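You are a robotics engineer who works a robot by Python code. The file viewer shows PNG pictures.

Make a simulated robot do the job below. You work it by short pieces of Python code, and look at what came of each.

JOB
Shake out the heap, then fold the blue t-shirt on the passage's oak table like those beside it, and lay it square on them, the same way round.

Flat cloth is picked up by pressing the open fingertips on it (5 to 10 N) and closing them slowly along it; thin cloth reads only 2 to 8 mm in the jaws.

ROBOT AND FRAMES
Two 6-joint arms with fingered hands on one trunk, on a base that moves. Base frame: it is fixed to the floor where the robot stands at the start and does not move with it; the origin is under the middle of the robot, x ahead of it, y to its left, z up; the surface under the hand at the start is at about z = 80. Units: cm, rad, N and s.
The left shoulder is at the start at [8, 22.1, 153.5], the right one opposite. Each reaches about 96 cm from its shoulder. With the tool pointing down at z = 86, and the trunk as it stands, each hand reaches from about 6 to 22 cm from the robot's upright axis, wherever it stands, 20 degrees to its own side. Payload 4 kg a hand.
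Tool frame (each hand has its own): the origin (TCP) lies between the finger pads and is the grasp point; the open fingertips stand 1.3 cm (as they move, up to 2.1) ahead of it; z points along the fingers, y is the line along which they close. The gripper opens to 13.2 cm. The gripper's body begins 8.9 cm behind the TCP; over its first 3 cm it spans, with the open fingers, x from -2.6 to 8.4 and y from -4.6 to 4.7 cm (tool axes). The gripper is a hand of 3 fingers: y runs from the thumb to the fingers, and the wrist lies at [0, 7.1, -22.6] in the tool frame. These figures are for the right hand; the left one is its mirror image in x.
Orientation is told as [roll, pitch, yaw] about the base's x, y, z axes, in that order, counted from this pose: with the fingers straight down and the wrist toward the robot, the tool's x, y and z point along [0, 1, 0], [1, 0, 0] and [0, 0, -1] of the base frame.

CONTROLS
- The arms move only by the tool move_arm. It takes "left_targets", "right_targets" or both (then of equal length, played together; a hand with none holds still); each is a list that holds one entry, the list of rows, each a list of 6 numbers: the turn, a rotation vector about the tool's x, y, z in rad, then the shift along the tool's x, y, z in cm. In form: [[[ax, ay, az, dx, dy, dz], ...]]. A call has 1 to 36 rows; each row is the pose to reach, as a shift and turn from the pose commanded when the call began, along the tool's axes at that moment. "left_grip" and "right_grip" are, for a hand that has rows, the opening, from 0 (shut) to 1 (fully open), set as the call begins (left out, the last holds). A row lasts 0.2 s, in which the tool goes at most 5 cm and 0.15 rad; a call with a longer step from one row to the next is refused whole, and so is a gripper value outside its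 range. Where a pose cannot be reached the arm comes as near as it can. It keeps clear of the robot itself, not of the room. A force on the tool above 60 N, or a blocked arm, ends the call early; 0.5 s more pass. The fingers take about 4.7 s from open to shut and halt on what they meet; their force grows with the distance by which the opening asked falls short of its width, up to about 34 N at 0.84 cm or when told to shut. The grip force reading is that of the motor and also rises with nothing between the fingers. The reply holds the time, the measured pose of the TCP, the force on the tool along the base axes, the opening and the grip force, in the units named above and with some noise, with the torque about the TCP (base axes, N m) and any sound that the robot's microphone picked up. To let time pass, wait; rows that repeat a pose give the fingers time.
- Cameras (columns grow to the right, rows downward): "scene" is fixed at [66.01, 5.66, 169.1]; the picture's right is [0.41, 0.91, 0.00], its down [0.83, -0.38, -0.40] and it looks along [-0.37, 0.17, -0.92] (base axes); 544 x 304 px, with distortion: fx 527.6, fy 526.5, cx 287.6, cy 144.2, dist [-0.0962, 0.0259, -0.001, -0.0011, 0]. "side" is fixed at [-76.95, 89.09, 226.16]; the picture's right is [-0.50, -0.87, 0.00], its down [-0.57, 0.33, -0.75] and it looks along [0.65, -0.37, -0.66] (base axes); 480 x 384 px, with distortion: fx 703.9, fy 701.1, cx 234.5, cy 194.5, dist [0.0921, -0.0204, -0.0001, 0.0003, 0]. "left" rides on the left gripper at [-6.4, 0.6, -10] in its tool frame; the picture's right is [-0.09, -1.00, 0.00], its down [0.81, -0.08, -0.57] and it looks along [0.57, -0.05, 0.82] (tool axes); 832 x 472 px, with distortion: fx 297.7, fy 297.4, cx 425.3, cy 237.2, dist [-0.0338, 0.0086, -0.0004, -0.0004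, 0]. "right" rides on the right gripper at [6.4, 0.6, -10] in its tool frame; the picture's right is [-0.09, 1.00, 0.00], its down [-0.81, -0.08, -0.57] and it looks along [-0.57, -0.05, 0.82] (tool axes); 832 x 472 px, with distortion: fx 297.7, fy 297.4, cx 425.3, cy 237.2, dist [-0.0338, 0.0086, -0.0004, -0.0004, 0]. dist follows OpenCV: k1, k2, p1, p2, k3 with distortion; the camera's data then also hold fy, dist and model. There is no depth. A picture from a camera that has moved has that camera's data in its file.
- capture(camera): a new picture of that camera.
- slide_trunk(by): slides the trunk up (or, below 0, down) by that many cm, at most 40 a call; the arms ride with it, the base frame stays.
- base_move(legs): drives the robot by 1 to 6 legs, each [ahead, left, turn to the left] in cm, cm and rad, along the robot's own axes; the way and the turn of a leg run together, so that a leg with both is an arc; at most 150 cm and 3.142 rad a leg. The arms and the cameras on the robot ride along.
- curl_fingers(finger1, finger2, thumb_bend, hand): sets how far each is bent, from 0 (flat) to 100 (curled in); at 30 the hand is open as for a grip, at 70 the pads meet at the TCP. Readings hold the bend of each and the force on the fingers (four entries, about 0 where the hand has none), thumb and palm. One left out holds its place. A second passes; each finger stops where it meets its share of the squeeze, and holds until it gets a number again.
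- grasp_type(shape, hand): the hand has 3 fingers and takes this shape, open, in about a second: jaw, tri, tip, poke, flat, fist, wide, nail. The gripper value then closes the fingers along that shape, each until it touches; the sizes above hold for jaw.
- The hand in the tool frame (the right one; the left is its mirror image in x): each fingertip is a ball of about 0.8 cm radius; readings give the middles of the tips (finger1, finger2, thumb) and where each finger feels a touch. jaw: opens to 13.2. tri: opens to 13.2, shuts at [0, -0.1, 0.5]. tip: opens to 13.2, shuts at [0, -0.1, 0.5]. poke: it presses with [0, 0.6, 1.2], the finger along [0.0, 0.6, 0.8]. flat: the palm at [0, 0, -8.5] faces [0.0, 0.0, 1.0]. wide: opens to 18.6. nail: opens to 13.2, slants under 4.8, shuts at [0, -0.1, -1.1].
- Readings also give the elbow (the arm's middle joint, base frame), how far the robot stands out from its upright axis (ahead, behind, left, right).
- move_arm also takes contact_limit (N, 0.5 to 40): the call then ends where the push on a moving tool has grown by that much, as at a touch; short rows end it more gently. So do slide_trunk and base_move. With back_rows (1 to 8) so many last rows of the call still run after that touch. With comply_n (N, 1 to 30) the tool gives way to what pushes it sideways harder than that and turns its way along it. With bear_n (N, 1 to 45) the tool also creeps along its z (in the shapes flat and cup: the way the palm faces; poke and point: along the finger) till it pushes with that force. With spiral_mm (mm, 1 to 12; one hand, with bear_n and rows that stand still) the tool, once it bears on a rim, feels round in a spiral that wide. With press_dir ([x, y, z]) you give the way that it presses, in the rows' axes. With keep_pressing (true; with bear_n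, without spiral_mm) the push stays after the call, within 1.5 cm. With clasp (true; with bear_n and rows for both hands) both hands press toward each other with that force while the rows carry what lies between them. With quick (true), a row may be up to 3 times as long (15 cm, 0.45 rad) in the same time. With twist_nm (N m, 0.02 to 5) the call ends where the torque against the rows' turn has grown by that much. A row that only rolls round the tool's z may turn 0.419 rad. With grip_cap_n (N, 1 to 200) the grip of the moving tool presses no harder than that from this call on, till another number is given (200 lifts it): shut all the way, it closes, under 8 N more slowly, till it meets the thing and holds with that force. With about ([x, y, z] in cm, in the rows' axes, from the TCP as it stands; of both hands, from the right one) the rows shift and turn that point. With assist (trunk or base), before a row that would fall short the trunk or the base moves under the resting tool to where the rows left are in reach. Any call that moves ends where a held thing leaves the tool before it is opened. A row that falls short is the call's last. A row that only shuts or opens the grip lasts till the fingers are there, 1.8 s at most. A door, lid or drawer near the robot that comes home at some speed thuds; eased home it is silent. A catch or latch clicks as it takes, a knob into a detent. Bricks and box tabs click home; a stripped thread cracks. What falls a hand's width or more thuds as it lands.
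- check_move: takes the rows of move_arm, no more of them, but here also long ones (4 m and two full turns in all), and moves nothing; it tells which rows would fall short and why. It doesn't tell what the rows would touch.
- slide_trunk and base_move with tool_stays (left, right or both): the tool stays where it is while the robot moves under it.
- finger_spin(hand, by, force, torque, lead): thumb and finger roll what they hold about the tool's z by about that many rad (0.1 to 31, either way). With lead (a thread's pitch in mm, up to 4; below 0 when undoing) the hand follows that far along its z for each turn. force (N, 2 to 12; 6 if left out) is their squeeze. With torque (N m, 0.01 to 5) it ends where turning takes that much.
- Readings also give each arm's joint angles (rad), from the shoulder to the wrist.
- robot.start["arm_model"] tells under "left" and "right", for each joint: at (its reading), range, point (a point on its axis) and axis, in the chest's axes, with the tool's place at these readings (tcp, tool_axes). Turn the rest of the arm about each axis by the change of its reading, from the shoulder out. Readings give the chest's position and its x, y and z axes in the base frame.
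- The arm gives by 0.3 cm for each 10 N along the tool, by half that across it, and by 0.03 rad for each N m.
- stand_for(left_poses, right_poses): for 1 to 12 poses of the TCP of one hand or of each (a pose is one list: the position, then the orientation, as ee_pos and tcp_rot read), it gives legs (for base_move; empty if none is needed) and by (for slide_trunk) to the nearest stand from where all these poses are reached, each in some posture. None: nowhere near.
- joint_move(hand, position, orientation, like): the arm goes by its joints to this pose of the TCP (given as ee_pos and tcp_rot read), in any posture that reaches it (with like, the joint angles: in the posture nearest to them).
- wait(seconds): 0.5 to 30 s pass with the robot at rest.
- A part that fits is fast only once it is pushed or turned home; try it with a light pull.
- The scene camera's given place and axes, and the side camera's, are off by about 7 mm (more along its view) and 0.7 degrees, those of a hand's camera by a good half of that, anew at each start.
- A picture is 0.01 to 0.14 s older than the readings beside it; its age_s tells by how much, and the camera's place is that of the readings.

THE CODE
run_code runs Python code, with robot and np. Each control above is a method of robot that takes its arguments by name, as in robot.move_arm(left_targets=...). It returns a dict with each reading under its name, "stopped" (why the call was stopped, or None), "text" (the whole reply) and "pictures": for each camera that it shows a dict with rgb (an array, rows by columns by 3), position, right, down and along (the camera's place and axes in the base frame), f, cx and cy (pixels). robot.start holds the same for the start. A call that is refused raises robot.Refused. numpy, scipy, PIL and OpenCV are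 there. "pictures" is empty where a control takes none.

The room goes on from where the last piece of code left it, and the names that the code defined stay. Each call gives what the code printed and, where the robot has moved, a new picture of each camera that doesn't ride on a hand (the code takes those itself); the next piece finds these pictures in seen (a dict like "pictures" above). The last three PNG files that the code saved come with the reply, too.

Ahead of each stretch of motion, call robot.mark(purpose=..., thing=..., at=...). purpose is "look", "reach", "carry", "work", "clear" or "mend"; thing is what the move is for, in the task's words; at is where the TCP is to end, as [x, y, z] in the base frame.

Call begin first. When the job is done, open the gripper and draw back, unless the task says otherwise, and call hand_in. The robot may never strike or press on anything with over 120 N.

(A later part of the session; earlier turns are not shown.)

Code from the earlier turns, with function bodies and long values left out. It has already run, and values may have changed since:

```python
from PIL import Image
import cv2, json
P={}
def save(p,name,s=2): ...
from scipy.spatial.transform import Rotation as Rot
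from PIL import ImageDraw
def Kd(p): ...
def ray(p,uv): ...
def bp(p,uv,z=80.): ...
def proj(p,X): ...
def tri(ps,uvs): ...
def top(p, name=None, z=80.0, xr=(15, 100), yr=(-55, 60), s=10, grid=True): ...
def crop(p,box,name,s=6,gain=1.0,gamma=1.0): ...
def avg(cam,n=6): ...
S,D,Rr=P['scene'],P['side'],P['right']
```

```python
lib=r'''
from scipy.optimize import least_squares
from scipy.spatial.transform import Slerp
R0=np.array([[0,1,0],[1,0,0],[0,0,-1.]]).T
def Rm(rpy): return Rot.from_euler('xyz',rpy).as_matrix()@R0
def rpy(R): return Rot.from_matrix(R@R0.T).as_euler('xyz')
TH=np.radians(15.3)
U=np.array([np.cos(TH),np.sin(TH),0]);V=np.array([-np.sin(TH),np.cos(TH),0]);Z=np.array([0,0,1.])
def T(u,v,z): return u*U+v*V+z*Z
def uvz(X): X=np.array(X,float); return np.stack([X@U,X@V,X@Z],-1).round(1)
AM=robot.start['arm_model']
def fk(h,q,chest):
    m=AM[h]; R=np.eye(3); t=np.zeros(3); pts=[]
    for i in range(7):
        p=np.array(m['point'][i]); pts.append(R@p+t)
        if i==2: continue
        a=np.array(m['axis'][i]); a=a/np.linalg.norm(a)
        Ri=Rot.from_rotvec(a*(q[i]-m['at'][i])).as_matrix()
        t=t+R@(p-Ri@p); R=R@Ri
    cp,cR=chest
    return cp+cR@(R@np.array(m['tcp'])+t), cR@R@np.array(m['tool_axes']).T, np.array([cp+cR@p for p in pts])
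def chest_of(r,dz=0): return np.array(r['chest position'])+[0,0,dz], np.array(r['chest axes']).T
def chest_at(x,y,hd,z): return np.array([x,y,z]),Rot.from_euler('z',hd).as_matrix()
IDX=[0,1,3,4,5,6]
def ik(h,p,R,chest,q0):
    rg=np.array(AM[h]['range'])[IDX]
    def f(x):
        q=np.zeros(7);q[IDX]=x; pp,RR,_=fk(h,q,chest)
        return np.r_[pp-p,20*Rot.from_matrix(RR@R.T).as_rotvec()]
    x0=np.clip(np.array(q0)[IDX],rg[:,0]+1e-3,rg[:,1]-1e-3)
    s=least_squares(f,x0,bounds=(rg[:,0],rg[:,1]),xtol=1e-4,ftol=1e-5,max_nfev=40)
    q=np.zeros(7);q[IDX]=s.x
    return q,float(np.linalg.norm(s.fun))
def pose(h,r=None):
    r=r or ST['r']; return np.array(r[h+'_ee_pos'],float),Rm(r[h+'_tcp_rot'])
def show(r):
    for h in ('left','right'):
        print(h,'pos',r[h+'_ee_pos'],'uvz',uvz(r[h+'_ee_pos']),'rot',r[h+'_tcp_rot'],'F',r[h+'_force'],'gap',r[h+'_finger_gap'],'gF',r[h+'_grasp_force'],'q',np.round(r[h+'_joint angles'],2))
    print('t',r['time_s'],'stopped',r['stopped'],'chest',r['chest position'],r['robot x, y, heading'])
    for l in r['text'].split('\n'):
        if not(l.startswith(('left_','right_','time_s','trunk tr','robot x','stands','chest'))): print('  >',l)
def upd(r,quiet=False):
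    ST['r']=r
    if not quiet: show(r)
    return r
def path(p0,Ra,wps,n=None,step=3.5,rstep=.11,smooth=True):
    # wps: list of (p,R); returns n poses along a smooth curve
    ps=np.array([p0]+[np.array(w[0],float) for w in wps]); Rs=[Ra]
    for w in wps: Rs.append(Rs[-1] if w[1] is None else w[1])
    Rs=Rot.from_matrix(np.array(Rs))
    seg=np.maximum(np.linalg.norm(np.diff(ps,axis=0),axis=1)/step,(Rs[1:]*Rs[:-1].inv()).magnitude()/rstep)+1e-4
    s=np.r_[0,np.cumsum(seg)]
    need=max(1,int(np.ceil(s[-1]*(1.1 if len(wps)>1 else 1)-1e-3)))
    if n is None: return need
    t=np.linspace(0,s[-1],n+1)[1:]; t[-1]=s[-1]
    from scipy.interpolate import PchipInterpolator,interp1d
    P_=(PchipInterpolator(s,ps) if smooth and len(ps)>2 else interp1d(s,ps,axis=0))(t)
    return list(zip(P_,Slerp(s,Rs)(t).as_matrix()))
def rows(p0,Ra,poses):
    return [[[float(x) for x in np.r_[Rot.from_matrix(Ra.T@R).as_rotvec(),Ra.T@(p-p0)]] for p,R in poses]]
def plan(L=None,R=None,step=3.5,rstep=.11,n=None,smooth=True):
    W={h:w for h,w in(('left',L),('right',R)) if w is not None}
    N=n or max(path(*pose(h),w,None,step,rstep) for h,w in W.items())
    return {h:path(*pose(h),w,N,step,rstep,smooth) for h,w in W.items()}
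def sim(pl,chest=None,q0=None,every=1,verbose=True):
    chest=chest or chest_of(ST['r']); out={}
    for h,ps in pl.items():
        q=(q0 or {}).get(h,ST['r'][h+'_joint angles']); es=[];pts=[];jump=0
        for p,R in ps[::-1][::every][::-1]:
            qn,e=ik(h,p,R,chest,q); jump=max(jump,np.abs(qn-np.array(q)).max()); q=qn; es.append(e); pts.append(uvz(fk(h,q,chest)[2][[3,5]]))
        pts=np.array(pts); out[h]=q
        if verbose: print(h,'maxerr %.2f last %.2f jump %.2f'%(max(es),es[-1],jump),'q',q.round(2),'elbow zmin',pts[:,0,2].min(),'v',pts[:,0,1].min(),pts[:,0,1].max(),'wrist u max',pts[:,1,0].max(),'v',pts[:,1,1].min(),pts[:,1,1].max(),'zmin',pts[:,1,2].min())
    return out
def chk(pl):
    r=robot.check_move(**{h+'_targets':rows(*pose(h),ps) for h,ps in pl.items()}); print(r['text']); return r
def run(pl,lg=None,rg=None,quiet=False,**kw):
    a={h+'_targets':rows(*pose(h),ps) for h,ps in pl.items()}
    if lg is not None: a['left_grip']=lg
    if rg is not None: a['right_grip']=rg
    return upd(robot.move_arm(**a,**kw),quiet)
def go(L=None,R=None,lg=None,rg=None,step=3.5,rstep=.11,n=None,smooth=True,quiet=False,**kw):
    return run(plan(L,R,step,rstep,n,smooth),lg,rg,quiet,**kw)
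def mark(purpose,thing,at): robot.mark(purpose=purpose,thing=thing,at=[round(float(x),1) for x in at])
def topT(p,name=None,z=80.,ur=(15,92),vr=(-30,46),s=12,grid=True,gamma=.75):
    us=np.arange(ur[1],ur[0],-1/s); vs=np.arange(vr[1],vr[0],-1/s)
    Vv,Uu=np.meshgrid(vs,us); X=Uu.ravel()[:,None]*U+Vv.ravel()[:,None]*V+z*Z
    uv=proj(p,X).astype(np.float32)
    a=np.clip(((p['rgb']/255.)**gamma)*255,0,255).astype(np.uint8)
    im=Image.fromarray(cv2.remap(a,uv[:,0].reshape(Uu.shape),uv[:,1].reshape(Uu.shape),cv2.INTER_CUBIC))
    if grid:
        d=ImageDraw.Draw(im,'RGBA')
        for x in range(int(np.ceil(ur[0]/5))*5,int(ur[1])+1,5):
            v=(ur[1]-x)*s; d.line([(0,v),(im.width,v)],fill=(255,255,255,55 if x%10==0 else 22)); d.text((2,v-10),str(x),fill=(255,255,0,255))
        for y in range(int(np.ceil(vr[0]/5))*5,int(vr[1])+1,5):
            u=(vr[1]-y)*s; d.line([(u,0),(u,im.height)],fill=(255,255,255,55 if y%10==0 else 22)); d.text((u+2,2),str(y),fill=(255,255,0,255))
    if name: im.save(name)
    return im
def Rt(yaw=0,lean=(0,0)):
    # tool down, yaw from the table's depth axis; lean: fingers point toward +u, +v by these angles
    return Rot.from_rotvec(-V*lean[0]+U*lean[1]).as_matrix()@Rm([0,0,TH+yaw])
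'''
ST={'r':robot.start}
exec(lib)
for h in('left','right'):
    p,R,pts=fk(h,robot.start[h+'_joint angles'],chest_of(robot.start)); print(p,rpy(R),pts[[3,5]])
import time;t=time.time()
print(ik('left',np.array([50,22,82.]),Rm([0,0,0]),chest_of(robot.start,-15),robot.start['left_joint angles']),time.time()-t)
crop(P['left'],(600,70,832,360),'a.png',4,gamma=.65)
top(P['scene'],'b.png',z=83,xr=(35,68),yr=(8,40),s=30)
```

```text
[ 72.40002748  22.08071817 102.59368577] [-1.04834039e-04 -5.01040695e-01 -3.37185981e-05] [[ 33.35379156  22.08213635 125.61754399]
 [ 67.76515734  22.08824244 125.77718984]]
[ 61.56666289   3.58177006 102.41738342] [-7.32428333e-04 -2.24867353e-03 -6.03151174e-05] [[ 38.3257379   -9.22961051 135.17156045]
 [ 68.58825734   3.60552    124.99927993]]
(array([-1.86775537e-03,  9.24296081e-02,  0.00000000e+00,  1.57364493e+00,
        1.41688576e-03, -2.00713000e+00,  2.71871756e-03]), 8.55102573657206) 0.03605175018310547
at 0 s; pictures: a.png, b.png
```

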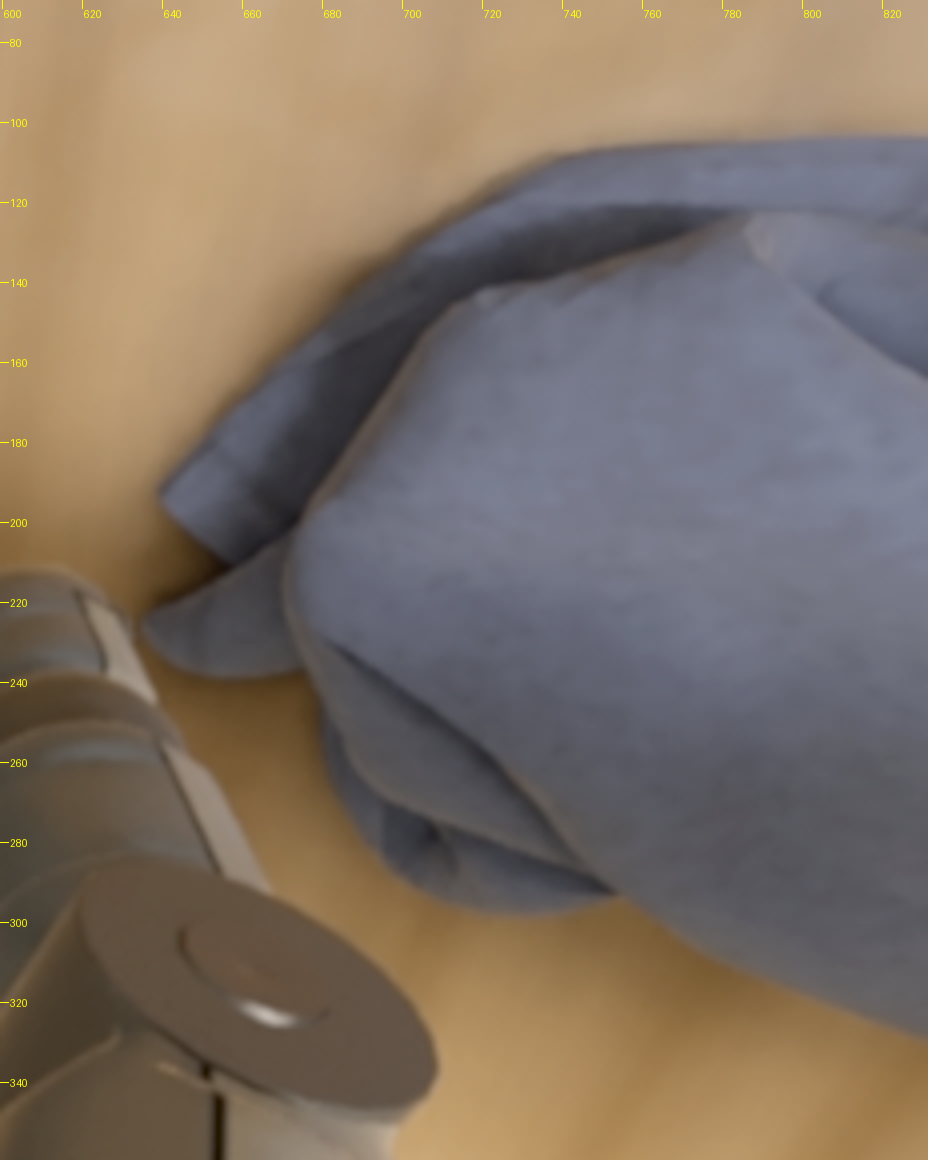

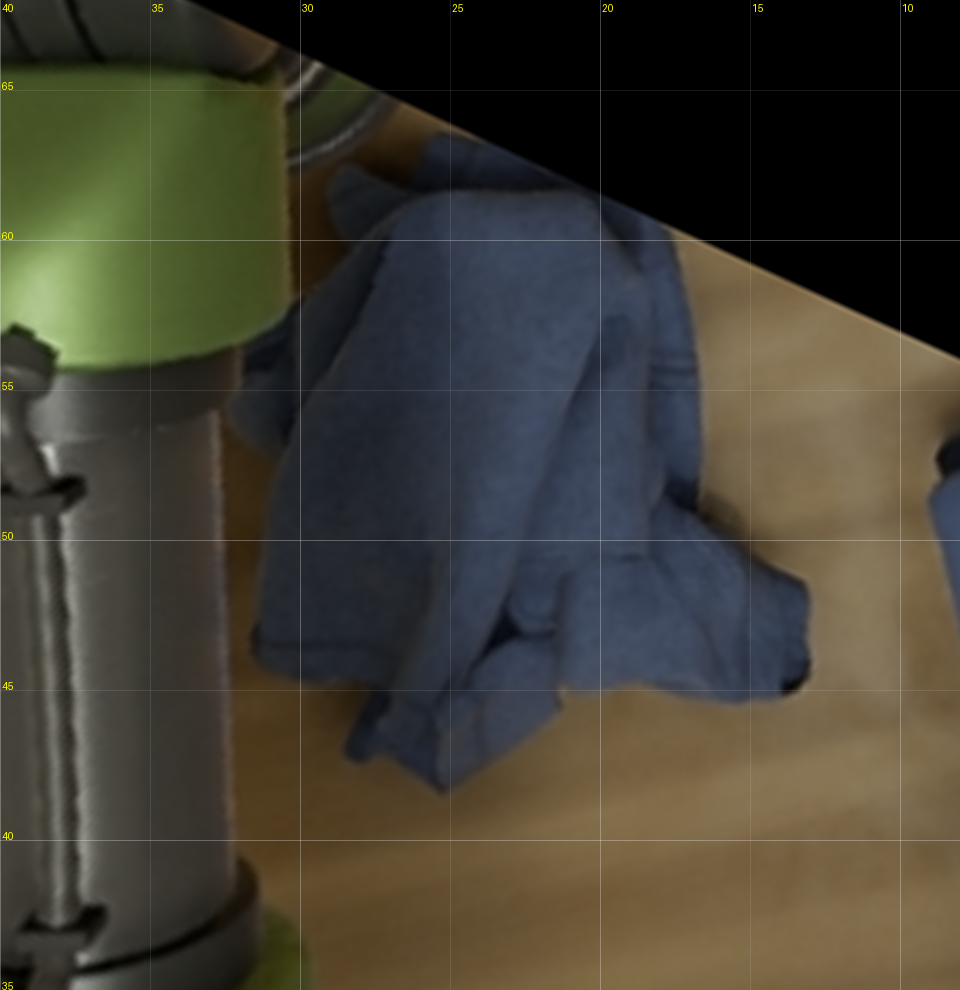

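```python
for uv in [(1175,855),(1290,985),(1312,347),(1435,425)]:
    d=ray(D,[np.array(uv)/3])[0]
    print(uv,[ (D['position']+d*(y-D['position'][1])/d[1]).round(1) for y in (7,10,13)])
def reach(h,p,R,chest):
    best=None
    for q5 in (0,.8,-.8):
        yaw=rpy(R)[2]-np.arctan2(chest[1][1,0],chest[1][0,0])
        for q7 in (yaw,-yaw):
            q,e=ik(h,p,R,chest,[0,.6,0,.9,q5,-1.5,q7])
            if best is None or e<best[1]: best=(q,e)
            if e<.1: return best
    return best
for zc in (150,140,130):
  ch=chest_at(0.5,0,TH,zc)
  for yaw in (0,-45,-90,-135,45,90,135):
    s=''
    for u in range(25,80,5):
        q,e=reach('right',T(u,0,81),Rt(np.radians(yaw)),ch); s+=('#' if e<.1 else '.')
    s+='  '
    for u in range(25,80,5):
        q,e=reach('left',T(u,25,81),Rt(np.radians(-yaw)),ch); s+=('#' if e<.1 else '.')
    print(zc,'right yaw',yaw,s)
```

```text
(1175, 855) [array([ -3.4,   7. , 108.5]), array([ -6.1,  10. , 112.8]), array([ -8.7,  13. , 117.1])]
(1290, 985) [array([-15.9,   7. , 107.3]), array([-18.2,  10. , 111.6]), array([-20.4,  13. , 116. ])]
(1312, 347) [array([ -5.2,   7. , 154.9]), array([ -7.8,  10. , 157.5]), array([-10.5,  13. , 160.1])]
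(1435, 425) [array([-14.9,   7. , 155.4]), array([-17.1,  10. , 158. ]), array([-19.4,  13. , 160.6])]
150 right yaw 0 ######.....  .....##....
150 right yaw -45 #######....  ...####....
150 right yaw -90 ########...  ########...
150 right yaw -135 #.#######..  #########..
150 right yaw 45 ....##.....  #######....
150 right yaw 90 .#####.....  ########...
150 right yaw 135 ########...  #########..
140 right yaw 0 ...........  ...........
140 right yaw -45 ########...  ...........
140 right yaw -90 #########..  #########..
140 right yaw -135 #.########.  ##########.
140 right yaw 45 ...........  .......##..
140 right yaw 90 .....###...  ##########.
140 right yaw 135 #########..  ###########
130 right yaw 0 ...........  ...........
130 right yaw -45 #......##..  ...........
130 right yaw -90 ##########.  ......####.
130 right yaw -135 #..########  ###########
130 right yaw 45 ...........  .........#.
130 right yaw 90 ........#..  ###########
130 right yaw 135 ..########.  ###########
at 0 s; pictures: none, as the robot has not moved
```

```python
pl=plan(L=[(np.array([62,27,113.]),Rm([0,0,np.radians(105)]))],R=[(np.array([47,9,113.]),Rm([0,0,np.radians(-120)]))],step=4,rstep=.13)
print(len(pl['left'])); q=sim(pl); chk(pl)
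```

```text
17
left maxerr 1.09 last 0.00 jump 0.12 q [ 0.22  0.51  0.    1.56  0.75 -1.92  1.93] elbow zmin 122.6 v 12.6 18.2 wrist u max 71.6 v 3.9 16.8 zmin 126.2
right maxerr 1.80 last 0.00 jump 0.27 q [-0.61  0.27  0.    1.94  0.27 -1.56  2.8 ] elbow zmin 118.3 v -20.2 -18.8 wrist u max 67.2 v -15.5 -8.7 zmin 125.2
left hand would fall short: row 5, 6, 7, 8, 9, 10, 11, 12, 13, 14 (row 5: joint 5 at its end (1 is at the shoulder); short by 0.9 cm and 0.087 rad; another posture of the arm reaches the last pose; with assist the robot looks for a place from which the rows are in reach)
right hand would fall short: row 1, 2, 3, 4, 5, 6, 7, 8, 9, 10, 11, 12, 13, 14, 15, 16, 17 (row 1: joint 5 at its end (1 is at the shoulder); short by 1.0 cm and 0.105 rad; another posture of the arm reaches the last pose; with assist the robot looks for a place from which the rows are in reach)
left fingertips at the last pose, as now bent (base frame): [[61.1, 34.4, 112.6], [58.8, 33.8, 112.6], [63.8, 19.7, 112.7]]
right fingertips at the last pose, as now bent (base frame): [[44.0, 1.8, 112.6], [41.9, 3.0, 112.6], [50.4, 15.3, 112.8]]
at 0 s; pictures: scene, side
```

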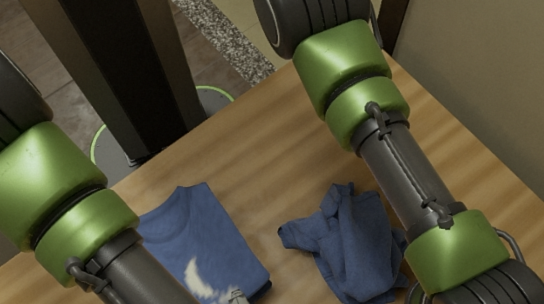

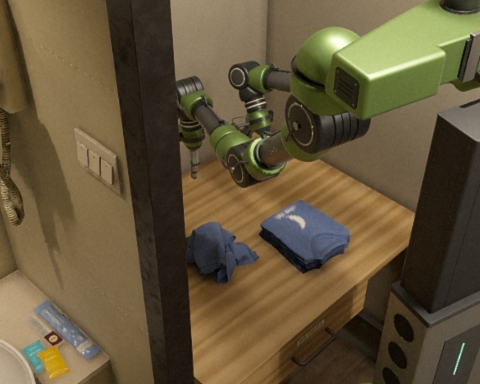

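```python
def jplan(L=None,R=None,step=4.,rstep=.13,n=None,qg=None,verbose=True):
    ch=chest_of(ST['r']); raw={}
    for h,g in(('left',L),('right',R)):
        if g is None: continue
        gs=g if isinstance(g,list) else [g]
        q=np.array(ST['r'][h+'_joint angles']); p0,Ra=pose(h); pf,Rf,_=fk(h,q,ch); off=p0-pf
        qs=[q]
        for p,Rg in gs:
            # walk the IK toward the goal to stay on the same branch
            pa,Rb,_=fk(h,qs[-1],ch); qq=qs[-1] if not(qg and h in qg) else qg[h]
            if not(qg and h in qg):
                for pp,RR in path(pa,Rb,[(np.array(p,float),Rg)],8): qq,e=ik(h,pp,RR,ch,qq)
            else: qq,e=ik(h,np.array(p,float),Rg,ch,qq)
            if verbose: print(h,'goal err %.2f'%e,qq.round(2))
            qs.append(qq)
        from scipy.interpolate import PchipInterpolator
        qs=np.array(qs); s=np.r_[0,np.cumsum(np.linalg.norm(np.diff(qs,axis=0),axis=1)+1e-6)]; s/=s[-1]
        f=PchipInterpolator(s,qs); ts=np.linspace(0,1,121); PR=[fk(h,f(t),ch)[:2] for t in ts]
        Ps=np.array([a[0]+off*(1-t) for a,t in zip(PR,ts)]); Rs=Rot.from_matrix(np.array([a[1] for a in PR]))
        c=np.r_[0,np.cumsum(np.maximum(np.linalg.norm(np.diff(Ps,axis=0),axis=1)/step,(Rs[1:]*Rs[:-1].inv()).magnitude()/rstep)+1e-6)]
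        raw[h]=(Ps,Rs,c)
    N=n or int(np.ceil(max(v[2][-1] for v in raw.values())))
    out={}
    for h,(Ps,Rs,c) in raw.items():
        t=np.linspace(0,c[-1],N+1)[1:]; t[-1]=c[-1]
        out[h]=list(zip(np.stack([np.interp(t,c,Ps[:,i]) for i in range(3)],1),Slerp(c,Rs)(t).as_matrix()))
    return out
def brief(pl):
    for h,ps in pl.items(): print(h,len(ps),[list(map(float,uvz(p))) for p,R in ps[::-1][::max(1,len(ps)//5)][::-1]])
def chk(pl):
    r=robot.check_move(**{h+'_targets':rows(*pose(h),ps) for h,ps in pl.items()}); print('\n'.join(l for l in r['text'].split('\n') if 'fingertips at' not in l)); return r
pl=jplan(L=([62,26,110.],Rm([0,-.08,np.radians(105)])),R=([48,6,110.],Rm([0,0,np.radians(-105)])))
brief(pl); chk(pl)
```

```text
left goal err 0.00 [ 0.17  0.48  0.    1.52  0.65 -1.87  1.9 ]
right goal err 0.00 [-0.51  0.24  0.    1.88  0.48 -1.59  2.48]
left 16 [[76.4, 2.9, 102.9], [76.5, 5.1, 104.3], [75.5, 7.1, 105.6], [73.3, 8.6, 106.9], [70.3, 9.1, 108.2], [66.7, 8.7, 110.0]]
right 16 [[61.5, -13.0, 101.9], [62.2, -13.4, 101.9], [60.9, -13.2, 102.8], [57.7, -12.0, 104.4], [53.3, -9.9, 106.7], [47.9, -6.9, 110.0]]
every row is in reach
at 0 s; pictures: scene, side
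```

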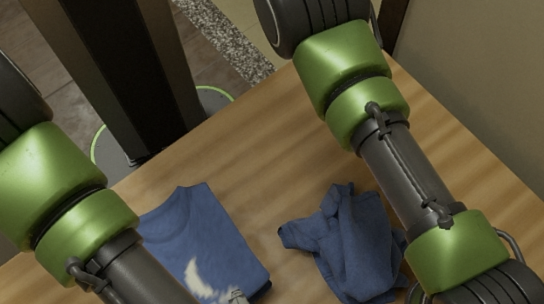

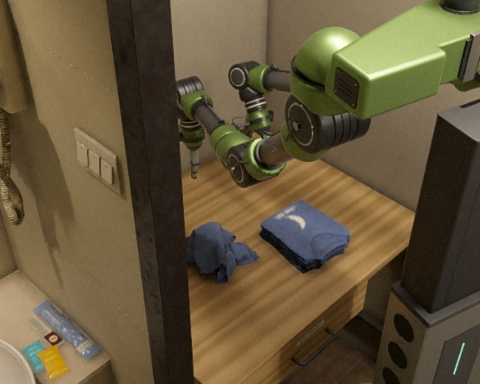

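```python
mark('reach','blue t-shirt',[62,26,110])
r=run(pl,lg=.7,rg=.7)
P1={c:avg(c,4) for c in('left','right')}
crop(P1['left'],(0,0,832,472),'a.png',1.7,gamma=.7);crop(P1['right'],(0,0,832,472),'b.png',1.7,gamma=.7)
```

```text
left pos [61.81, 25.9, 110.16] uvz [ 66.5   8.7 110.2] rot [-0.004, -0.08, 1.831] F [-0.2, 0.6, 1.2] gap 9.27 gF 0.2 q [ 0.17  0.47  0.    1.56  0.65 -1.88  1.91]
right pos [47.63, 5.8, 110.17] uvz [ 47.5  -7.  110.2] rot [-0.002, 0.004, -1.831] F [-0.2, -0.3, -0.3] gap 9.27 gF 0.1 q [-0.51  0.22  0.    1.91  0.48 -1.6   2.49]
t 4.7 stopped None chest [0.41, 0.11, 153.49] [0.53, 0.08, -0.002]
  > left joints allow a turn about the tool's z of: [0.175, -1.222]
  > right joints allow a turn about the tool's z of: [0.524, -0.698]
at 5 s; pictures: scene, side, a.png, b.png
```

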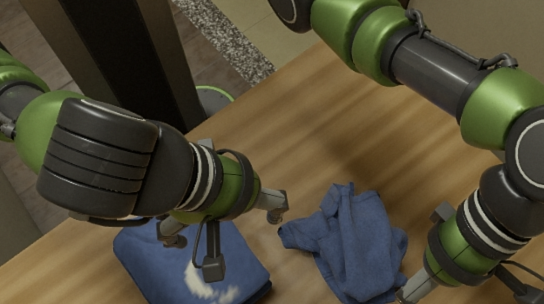

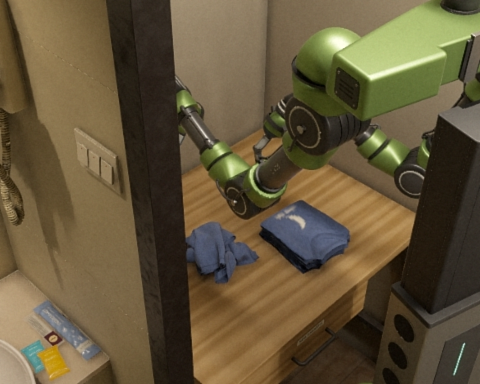

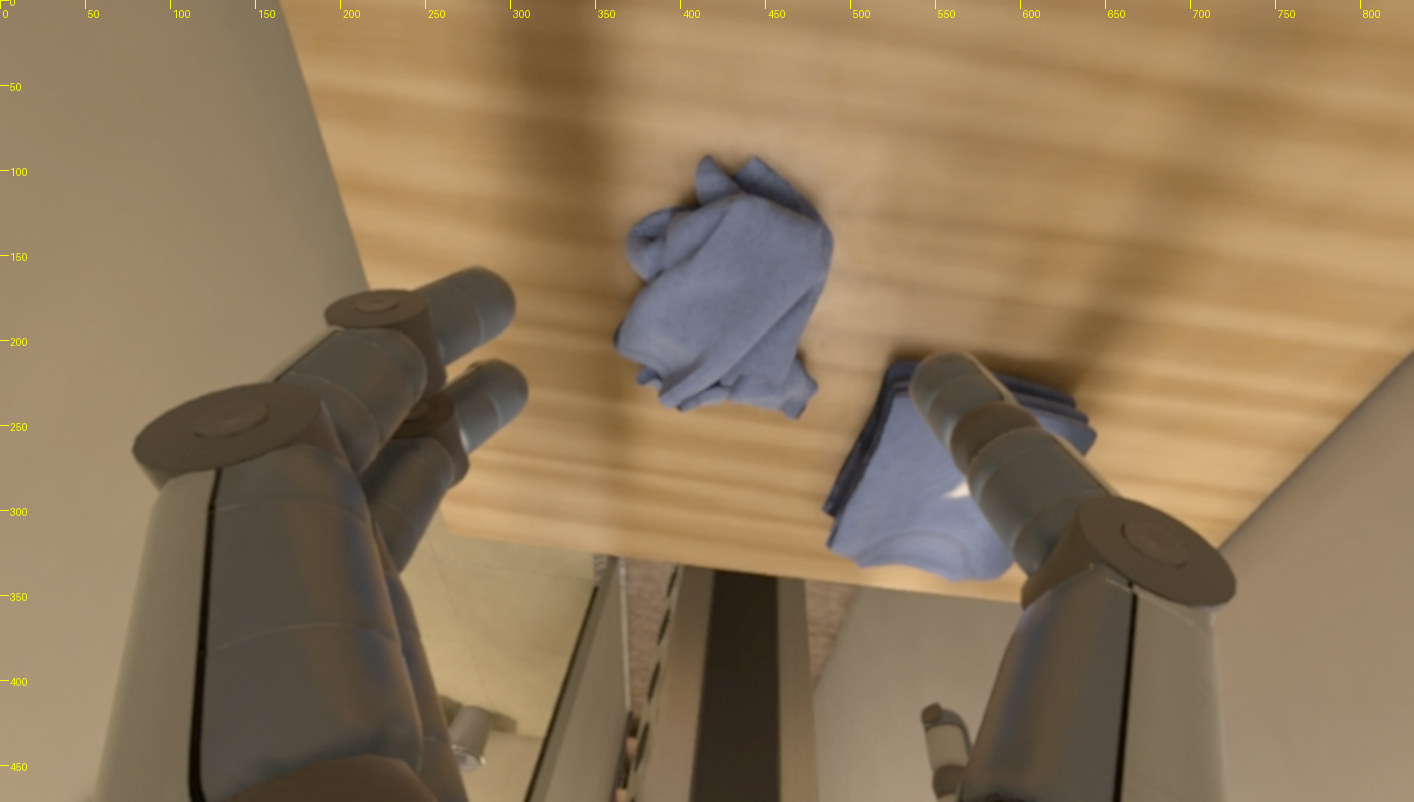

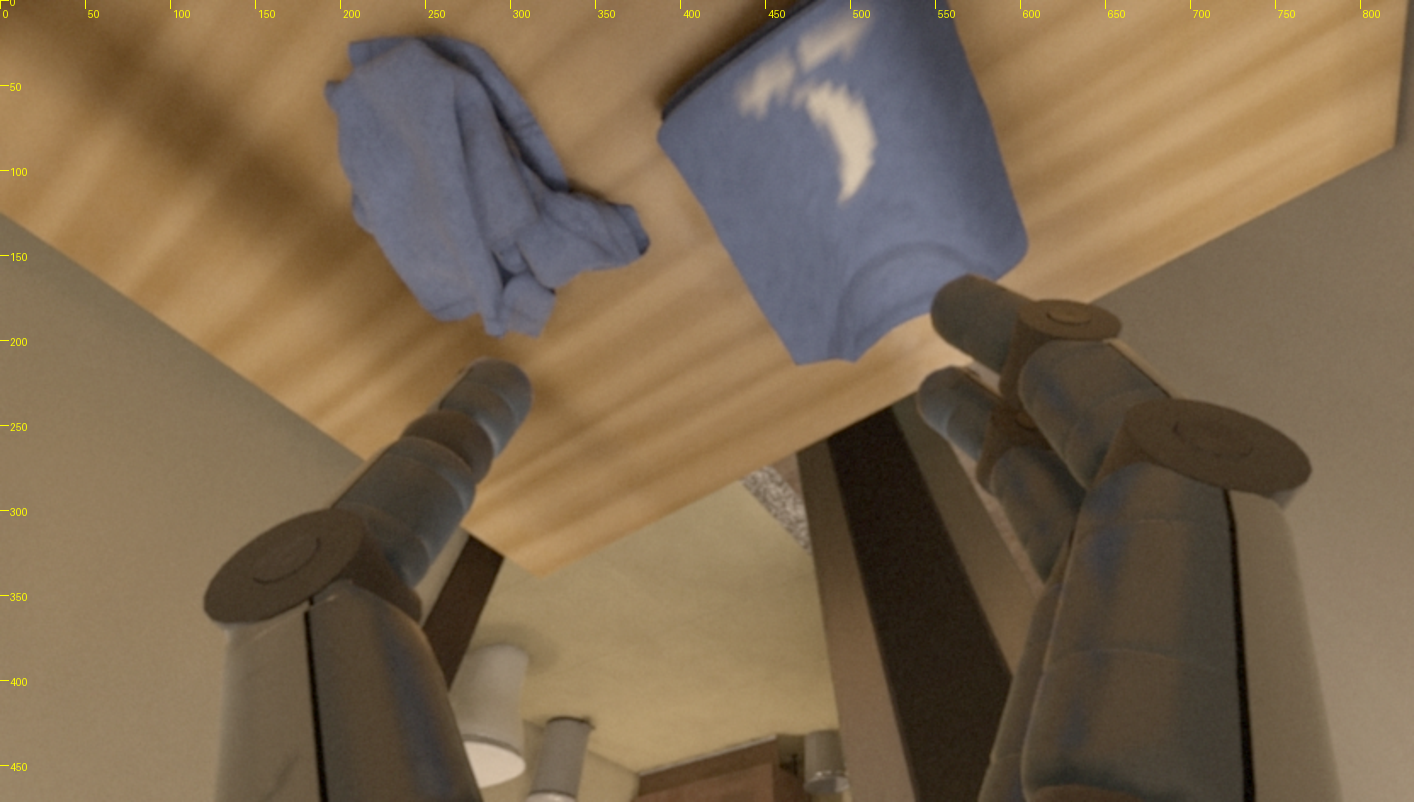

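```python
mark('reach','blue t-shirt',[62,26,97])
r=upd(robot.slide_trunk(by=-13))
P2={c:avg(c,6) for c in('left','right')}
crop(P2['left'],(300,70,580,330),'a.png',4.5,gamma=.7);crop(P2['right'],(100,0,400,260),'b.png',4.5,gamma=.7)
crop(P1['right'],(170,0,400,215),'c.png',5,gamma=.7)
```

```text
left pos [61.75, 25.9, 97.24] uvz [66.4  8.7 97.2] rot [0.0, -0.08, 1.831] F [-0.4, 1.2, 1.7] gap 9.27 gF 0.1 q [ 0.17  0.47  0.    1.56  0.65 -1.88  1.92]
right pos [47.63, 5.79, 97.19] uvz [47.5 -7.  97.2] rot [-0.002, 0.004, -1.831] F [-0.2, -0.2, 0.2] gap 9.27 gF 0.1 q [-0.51  0.22  0.    1.91  0.48 -1.6   2.49]
t 6.9 stopped None chest [0.38, 0.11, 140.47] [0.53, 0.08, -0.002]
at 7 s; pictures: scene, side, a.png, b.png, c.png
```

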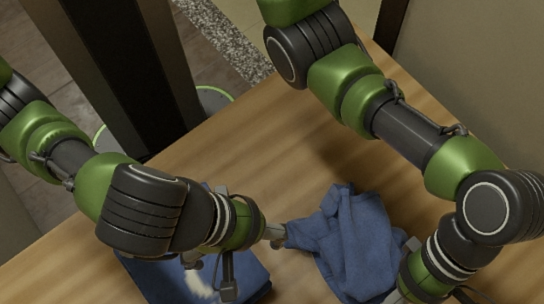

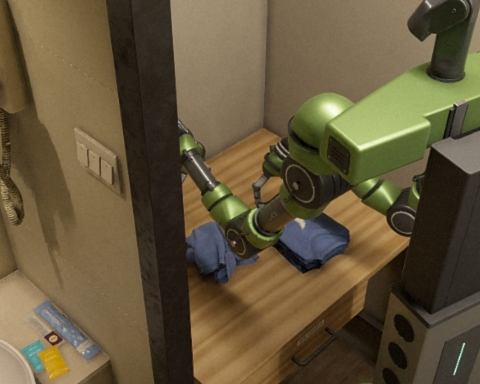

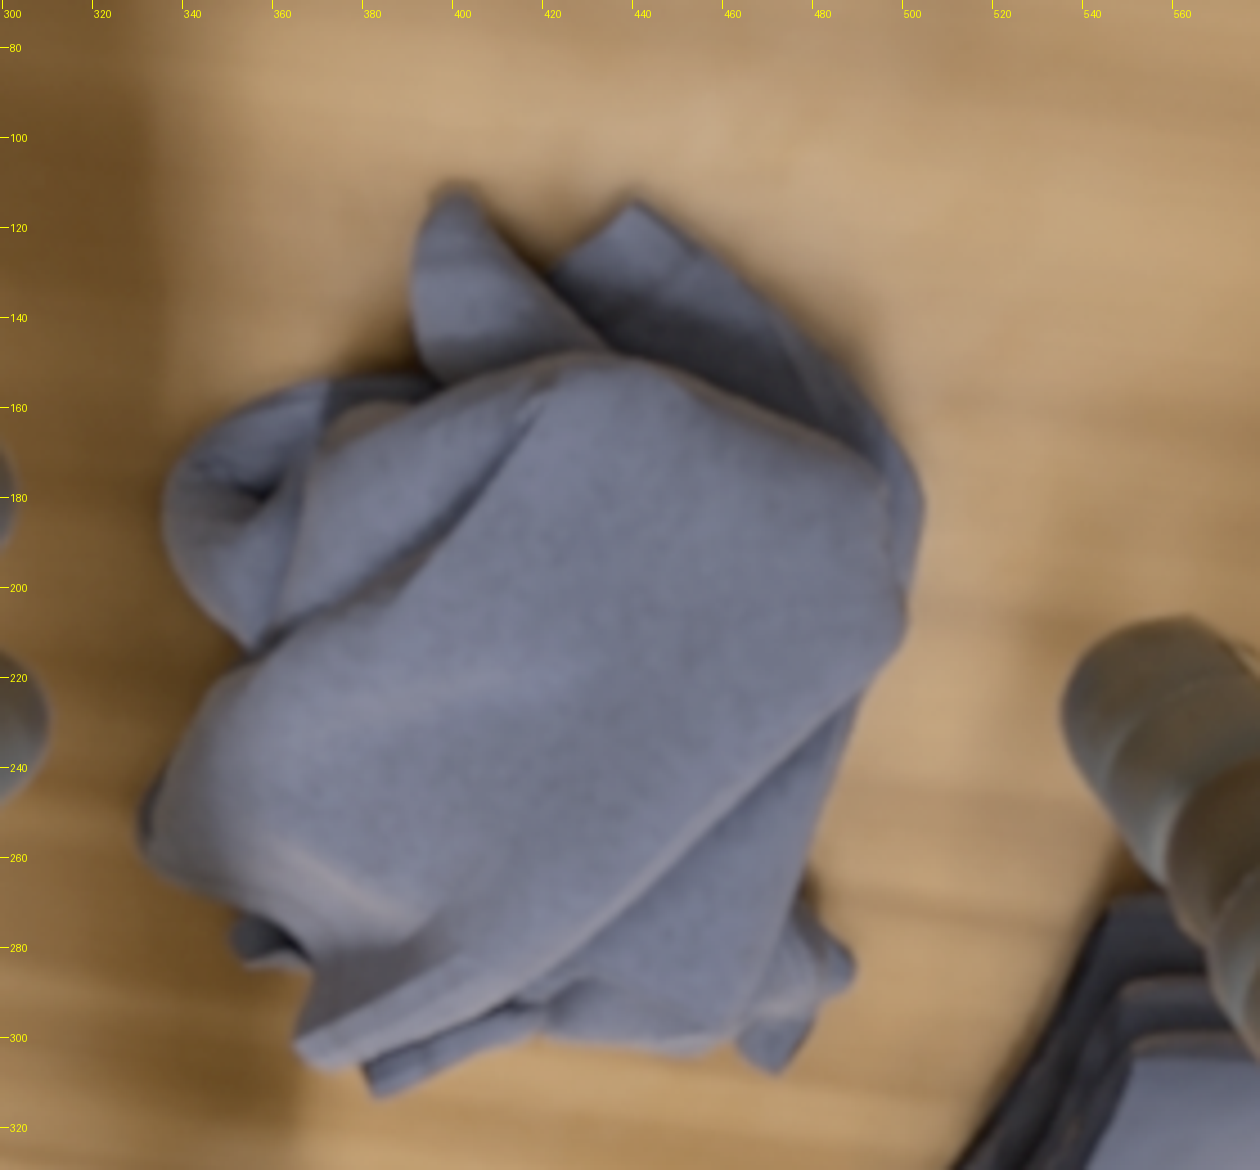

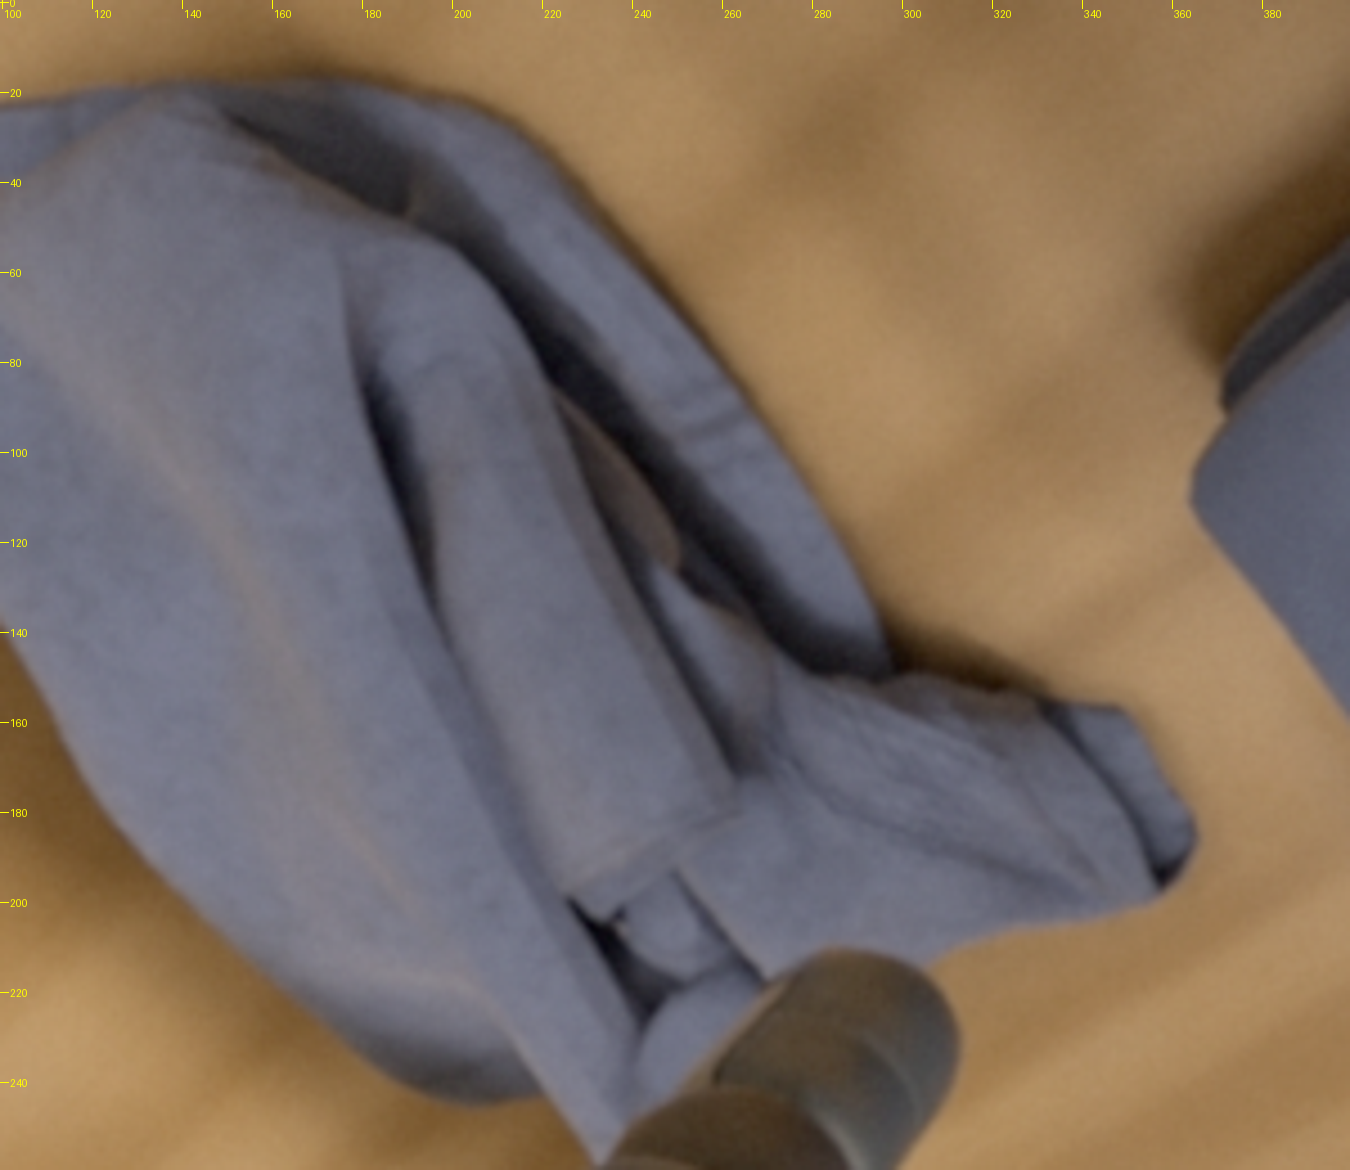

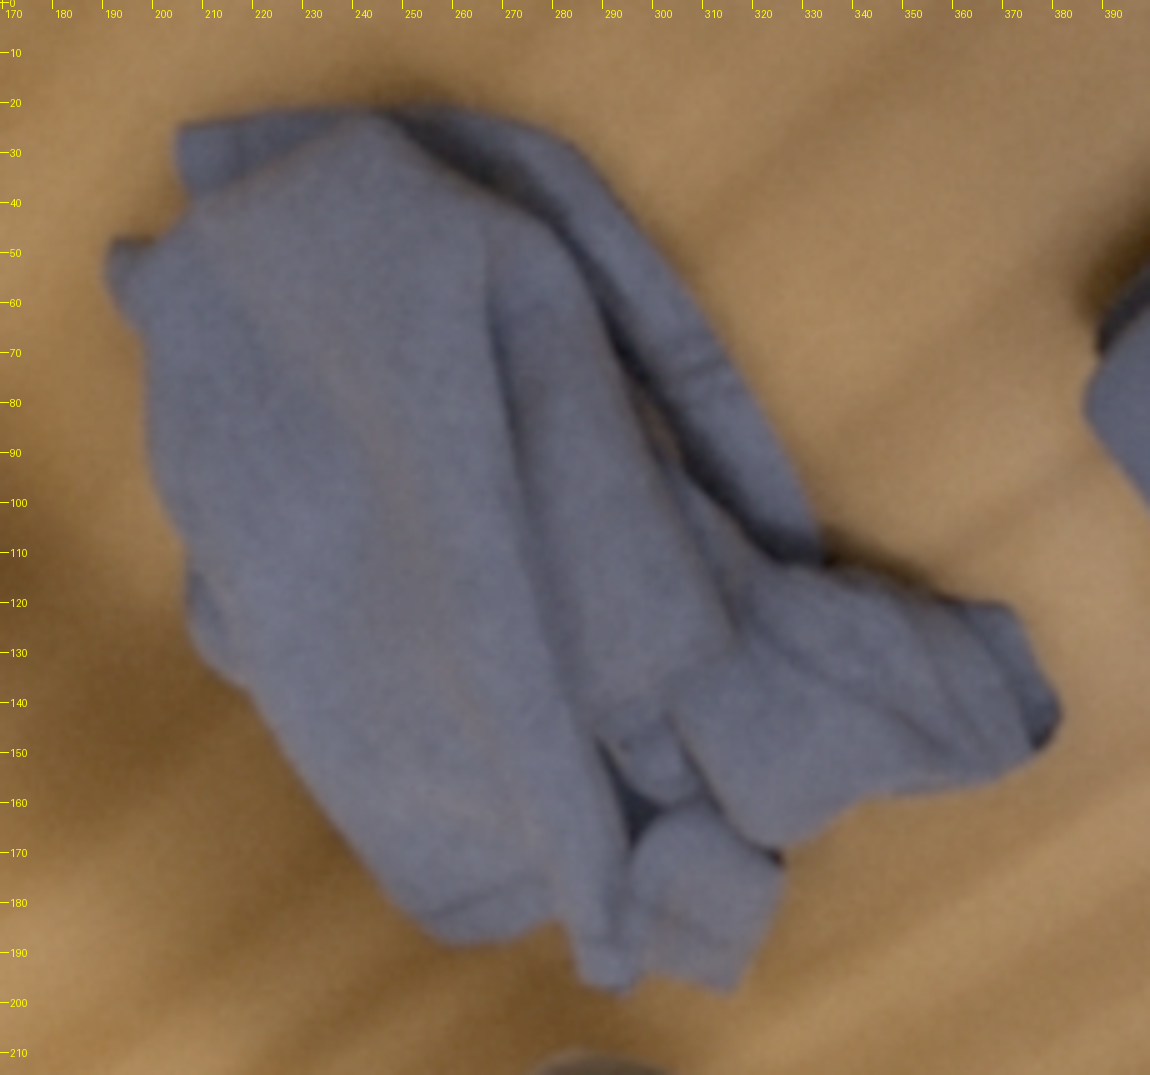

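```python
def enh(p,box,name,s=5,sig=10,k=3.):
    a=p['rgb'].astype(np.float32); g=np.log(a[...,2]*.6+a[...,1]*.4+4)
    m=((a[...,2]>a[...,0]*.93)).astype(np.float32)
    lo=cv2.GaussianBlur(g*m,(0,0),sig)/(cv2.GaussianBlur(m,(0,0),sig)+1e-4)
    hi=cv2.GaussianBlur(g,(0,0),.7)-lo
    o=np.clip(140+k*140*hi,0,255)[...,None].repeat(3,2)
    o=np.where(m[...,None]>0,o,a).astype(np.uint8)
    return crop(o,box,name,s)
P2={c:avg(c,16) for c in('left','right')}
enh(P2['right'],(40,0,380,260),'a.png',4.2,8)
enh(P['scene'],(270,175,415,304),'b.png',8,6)
crop(P2['right'],(180,40,320,180),'c.png',7,gain=1.6,gamma=.7)
```

```text
at 7 s; pictures: a.png, b.png, c.png
```

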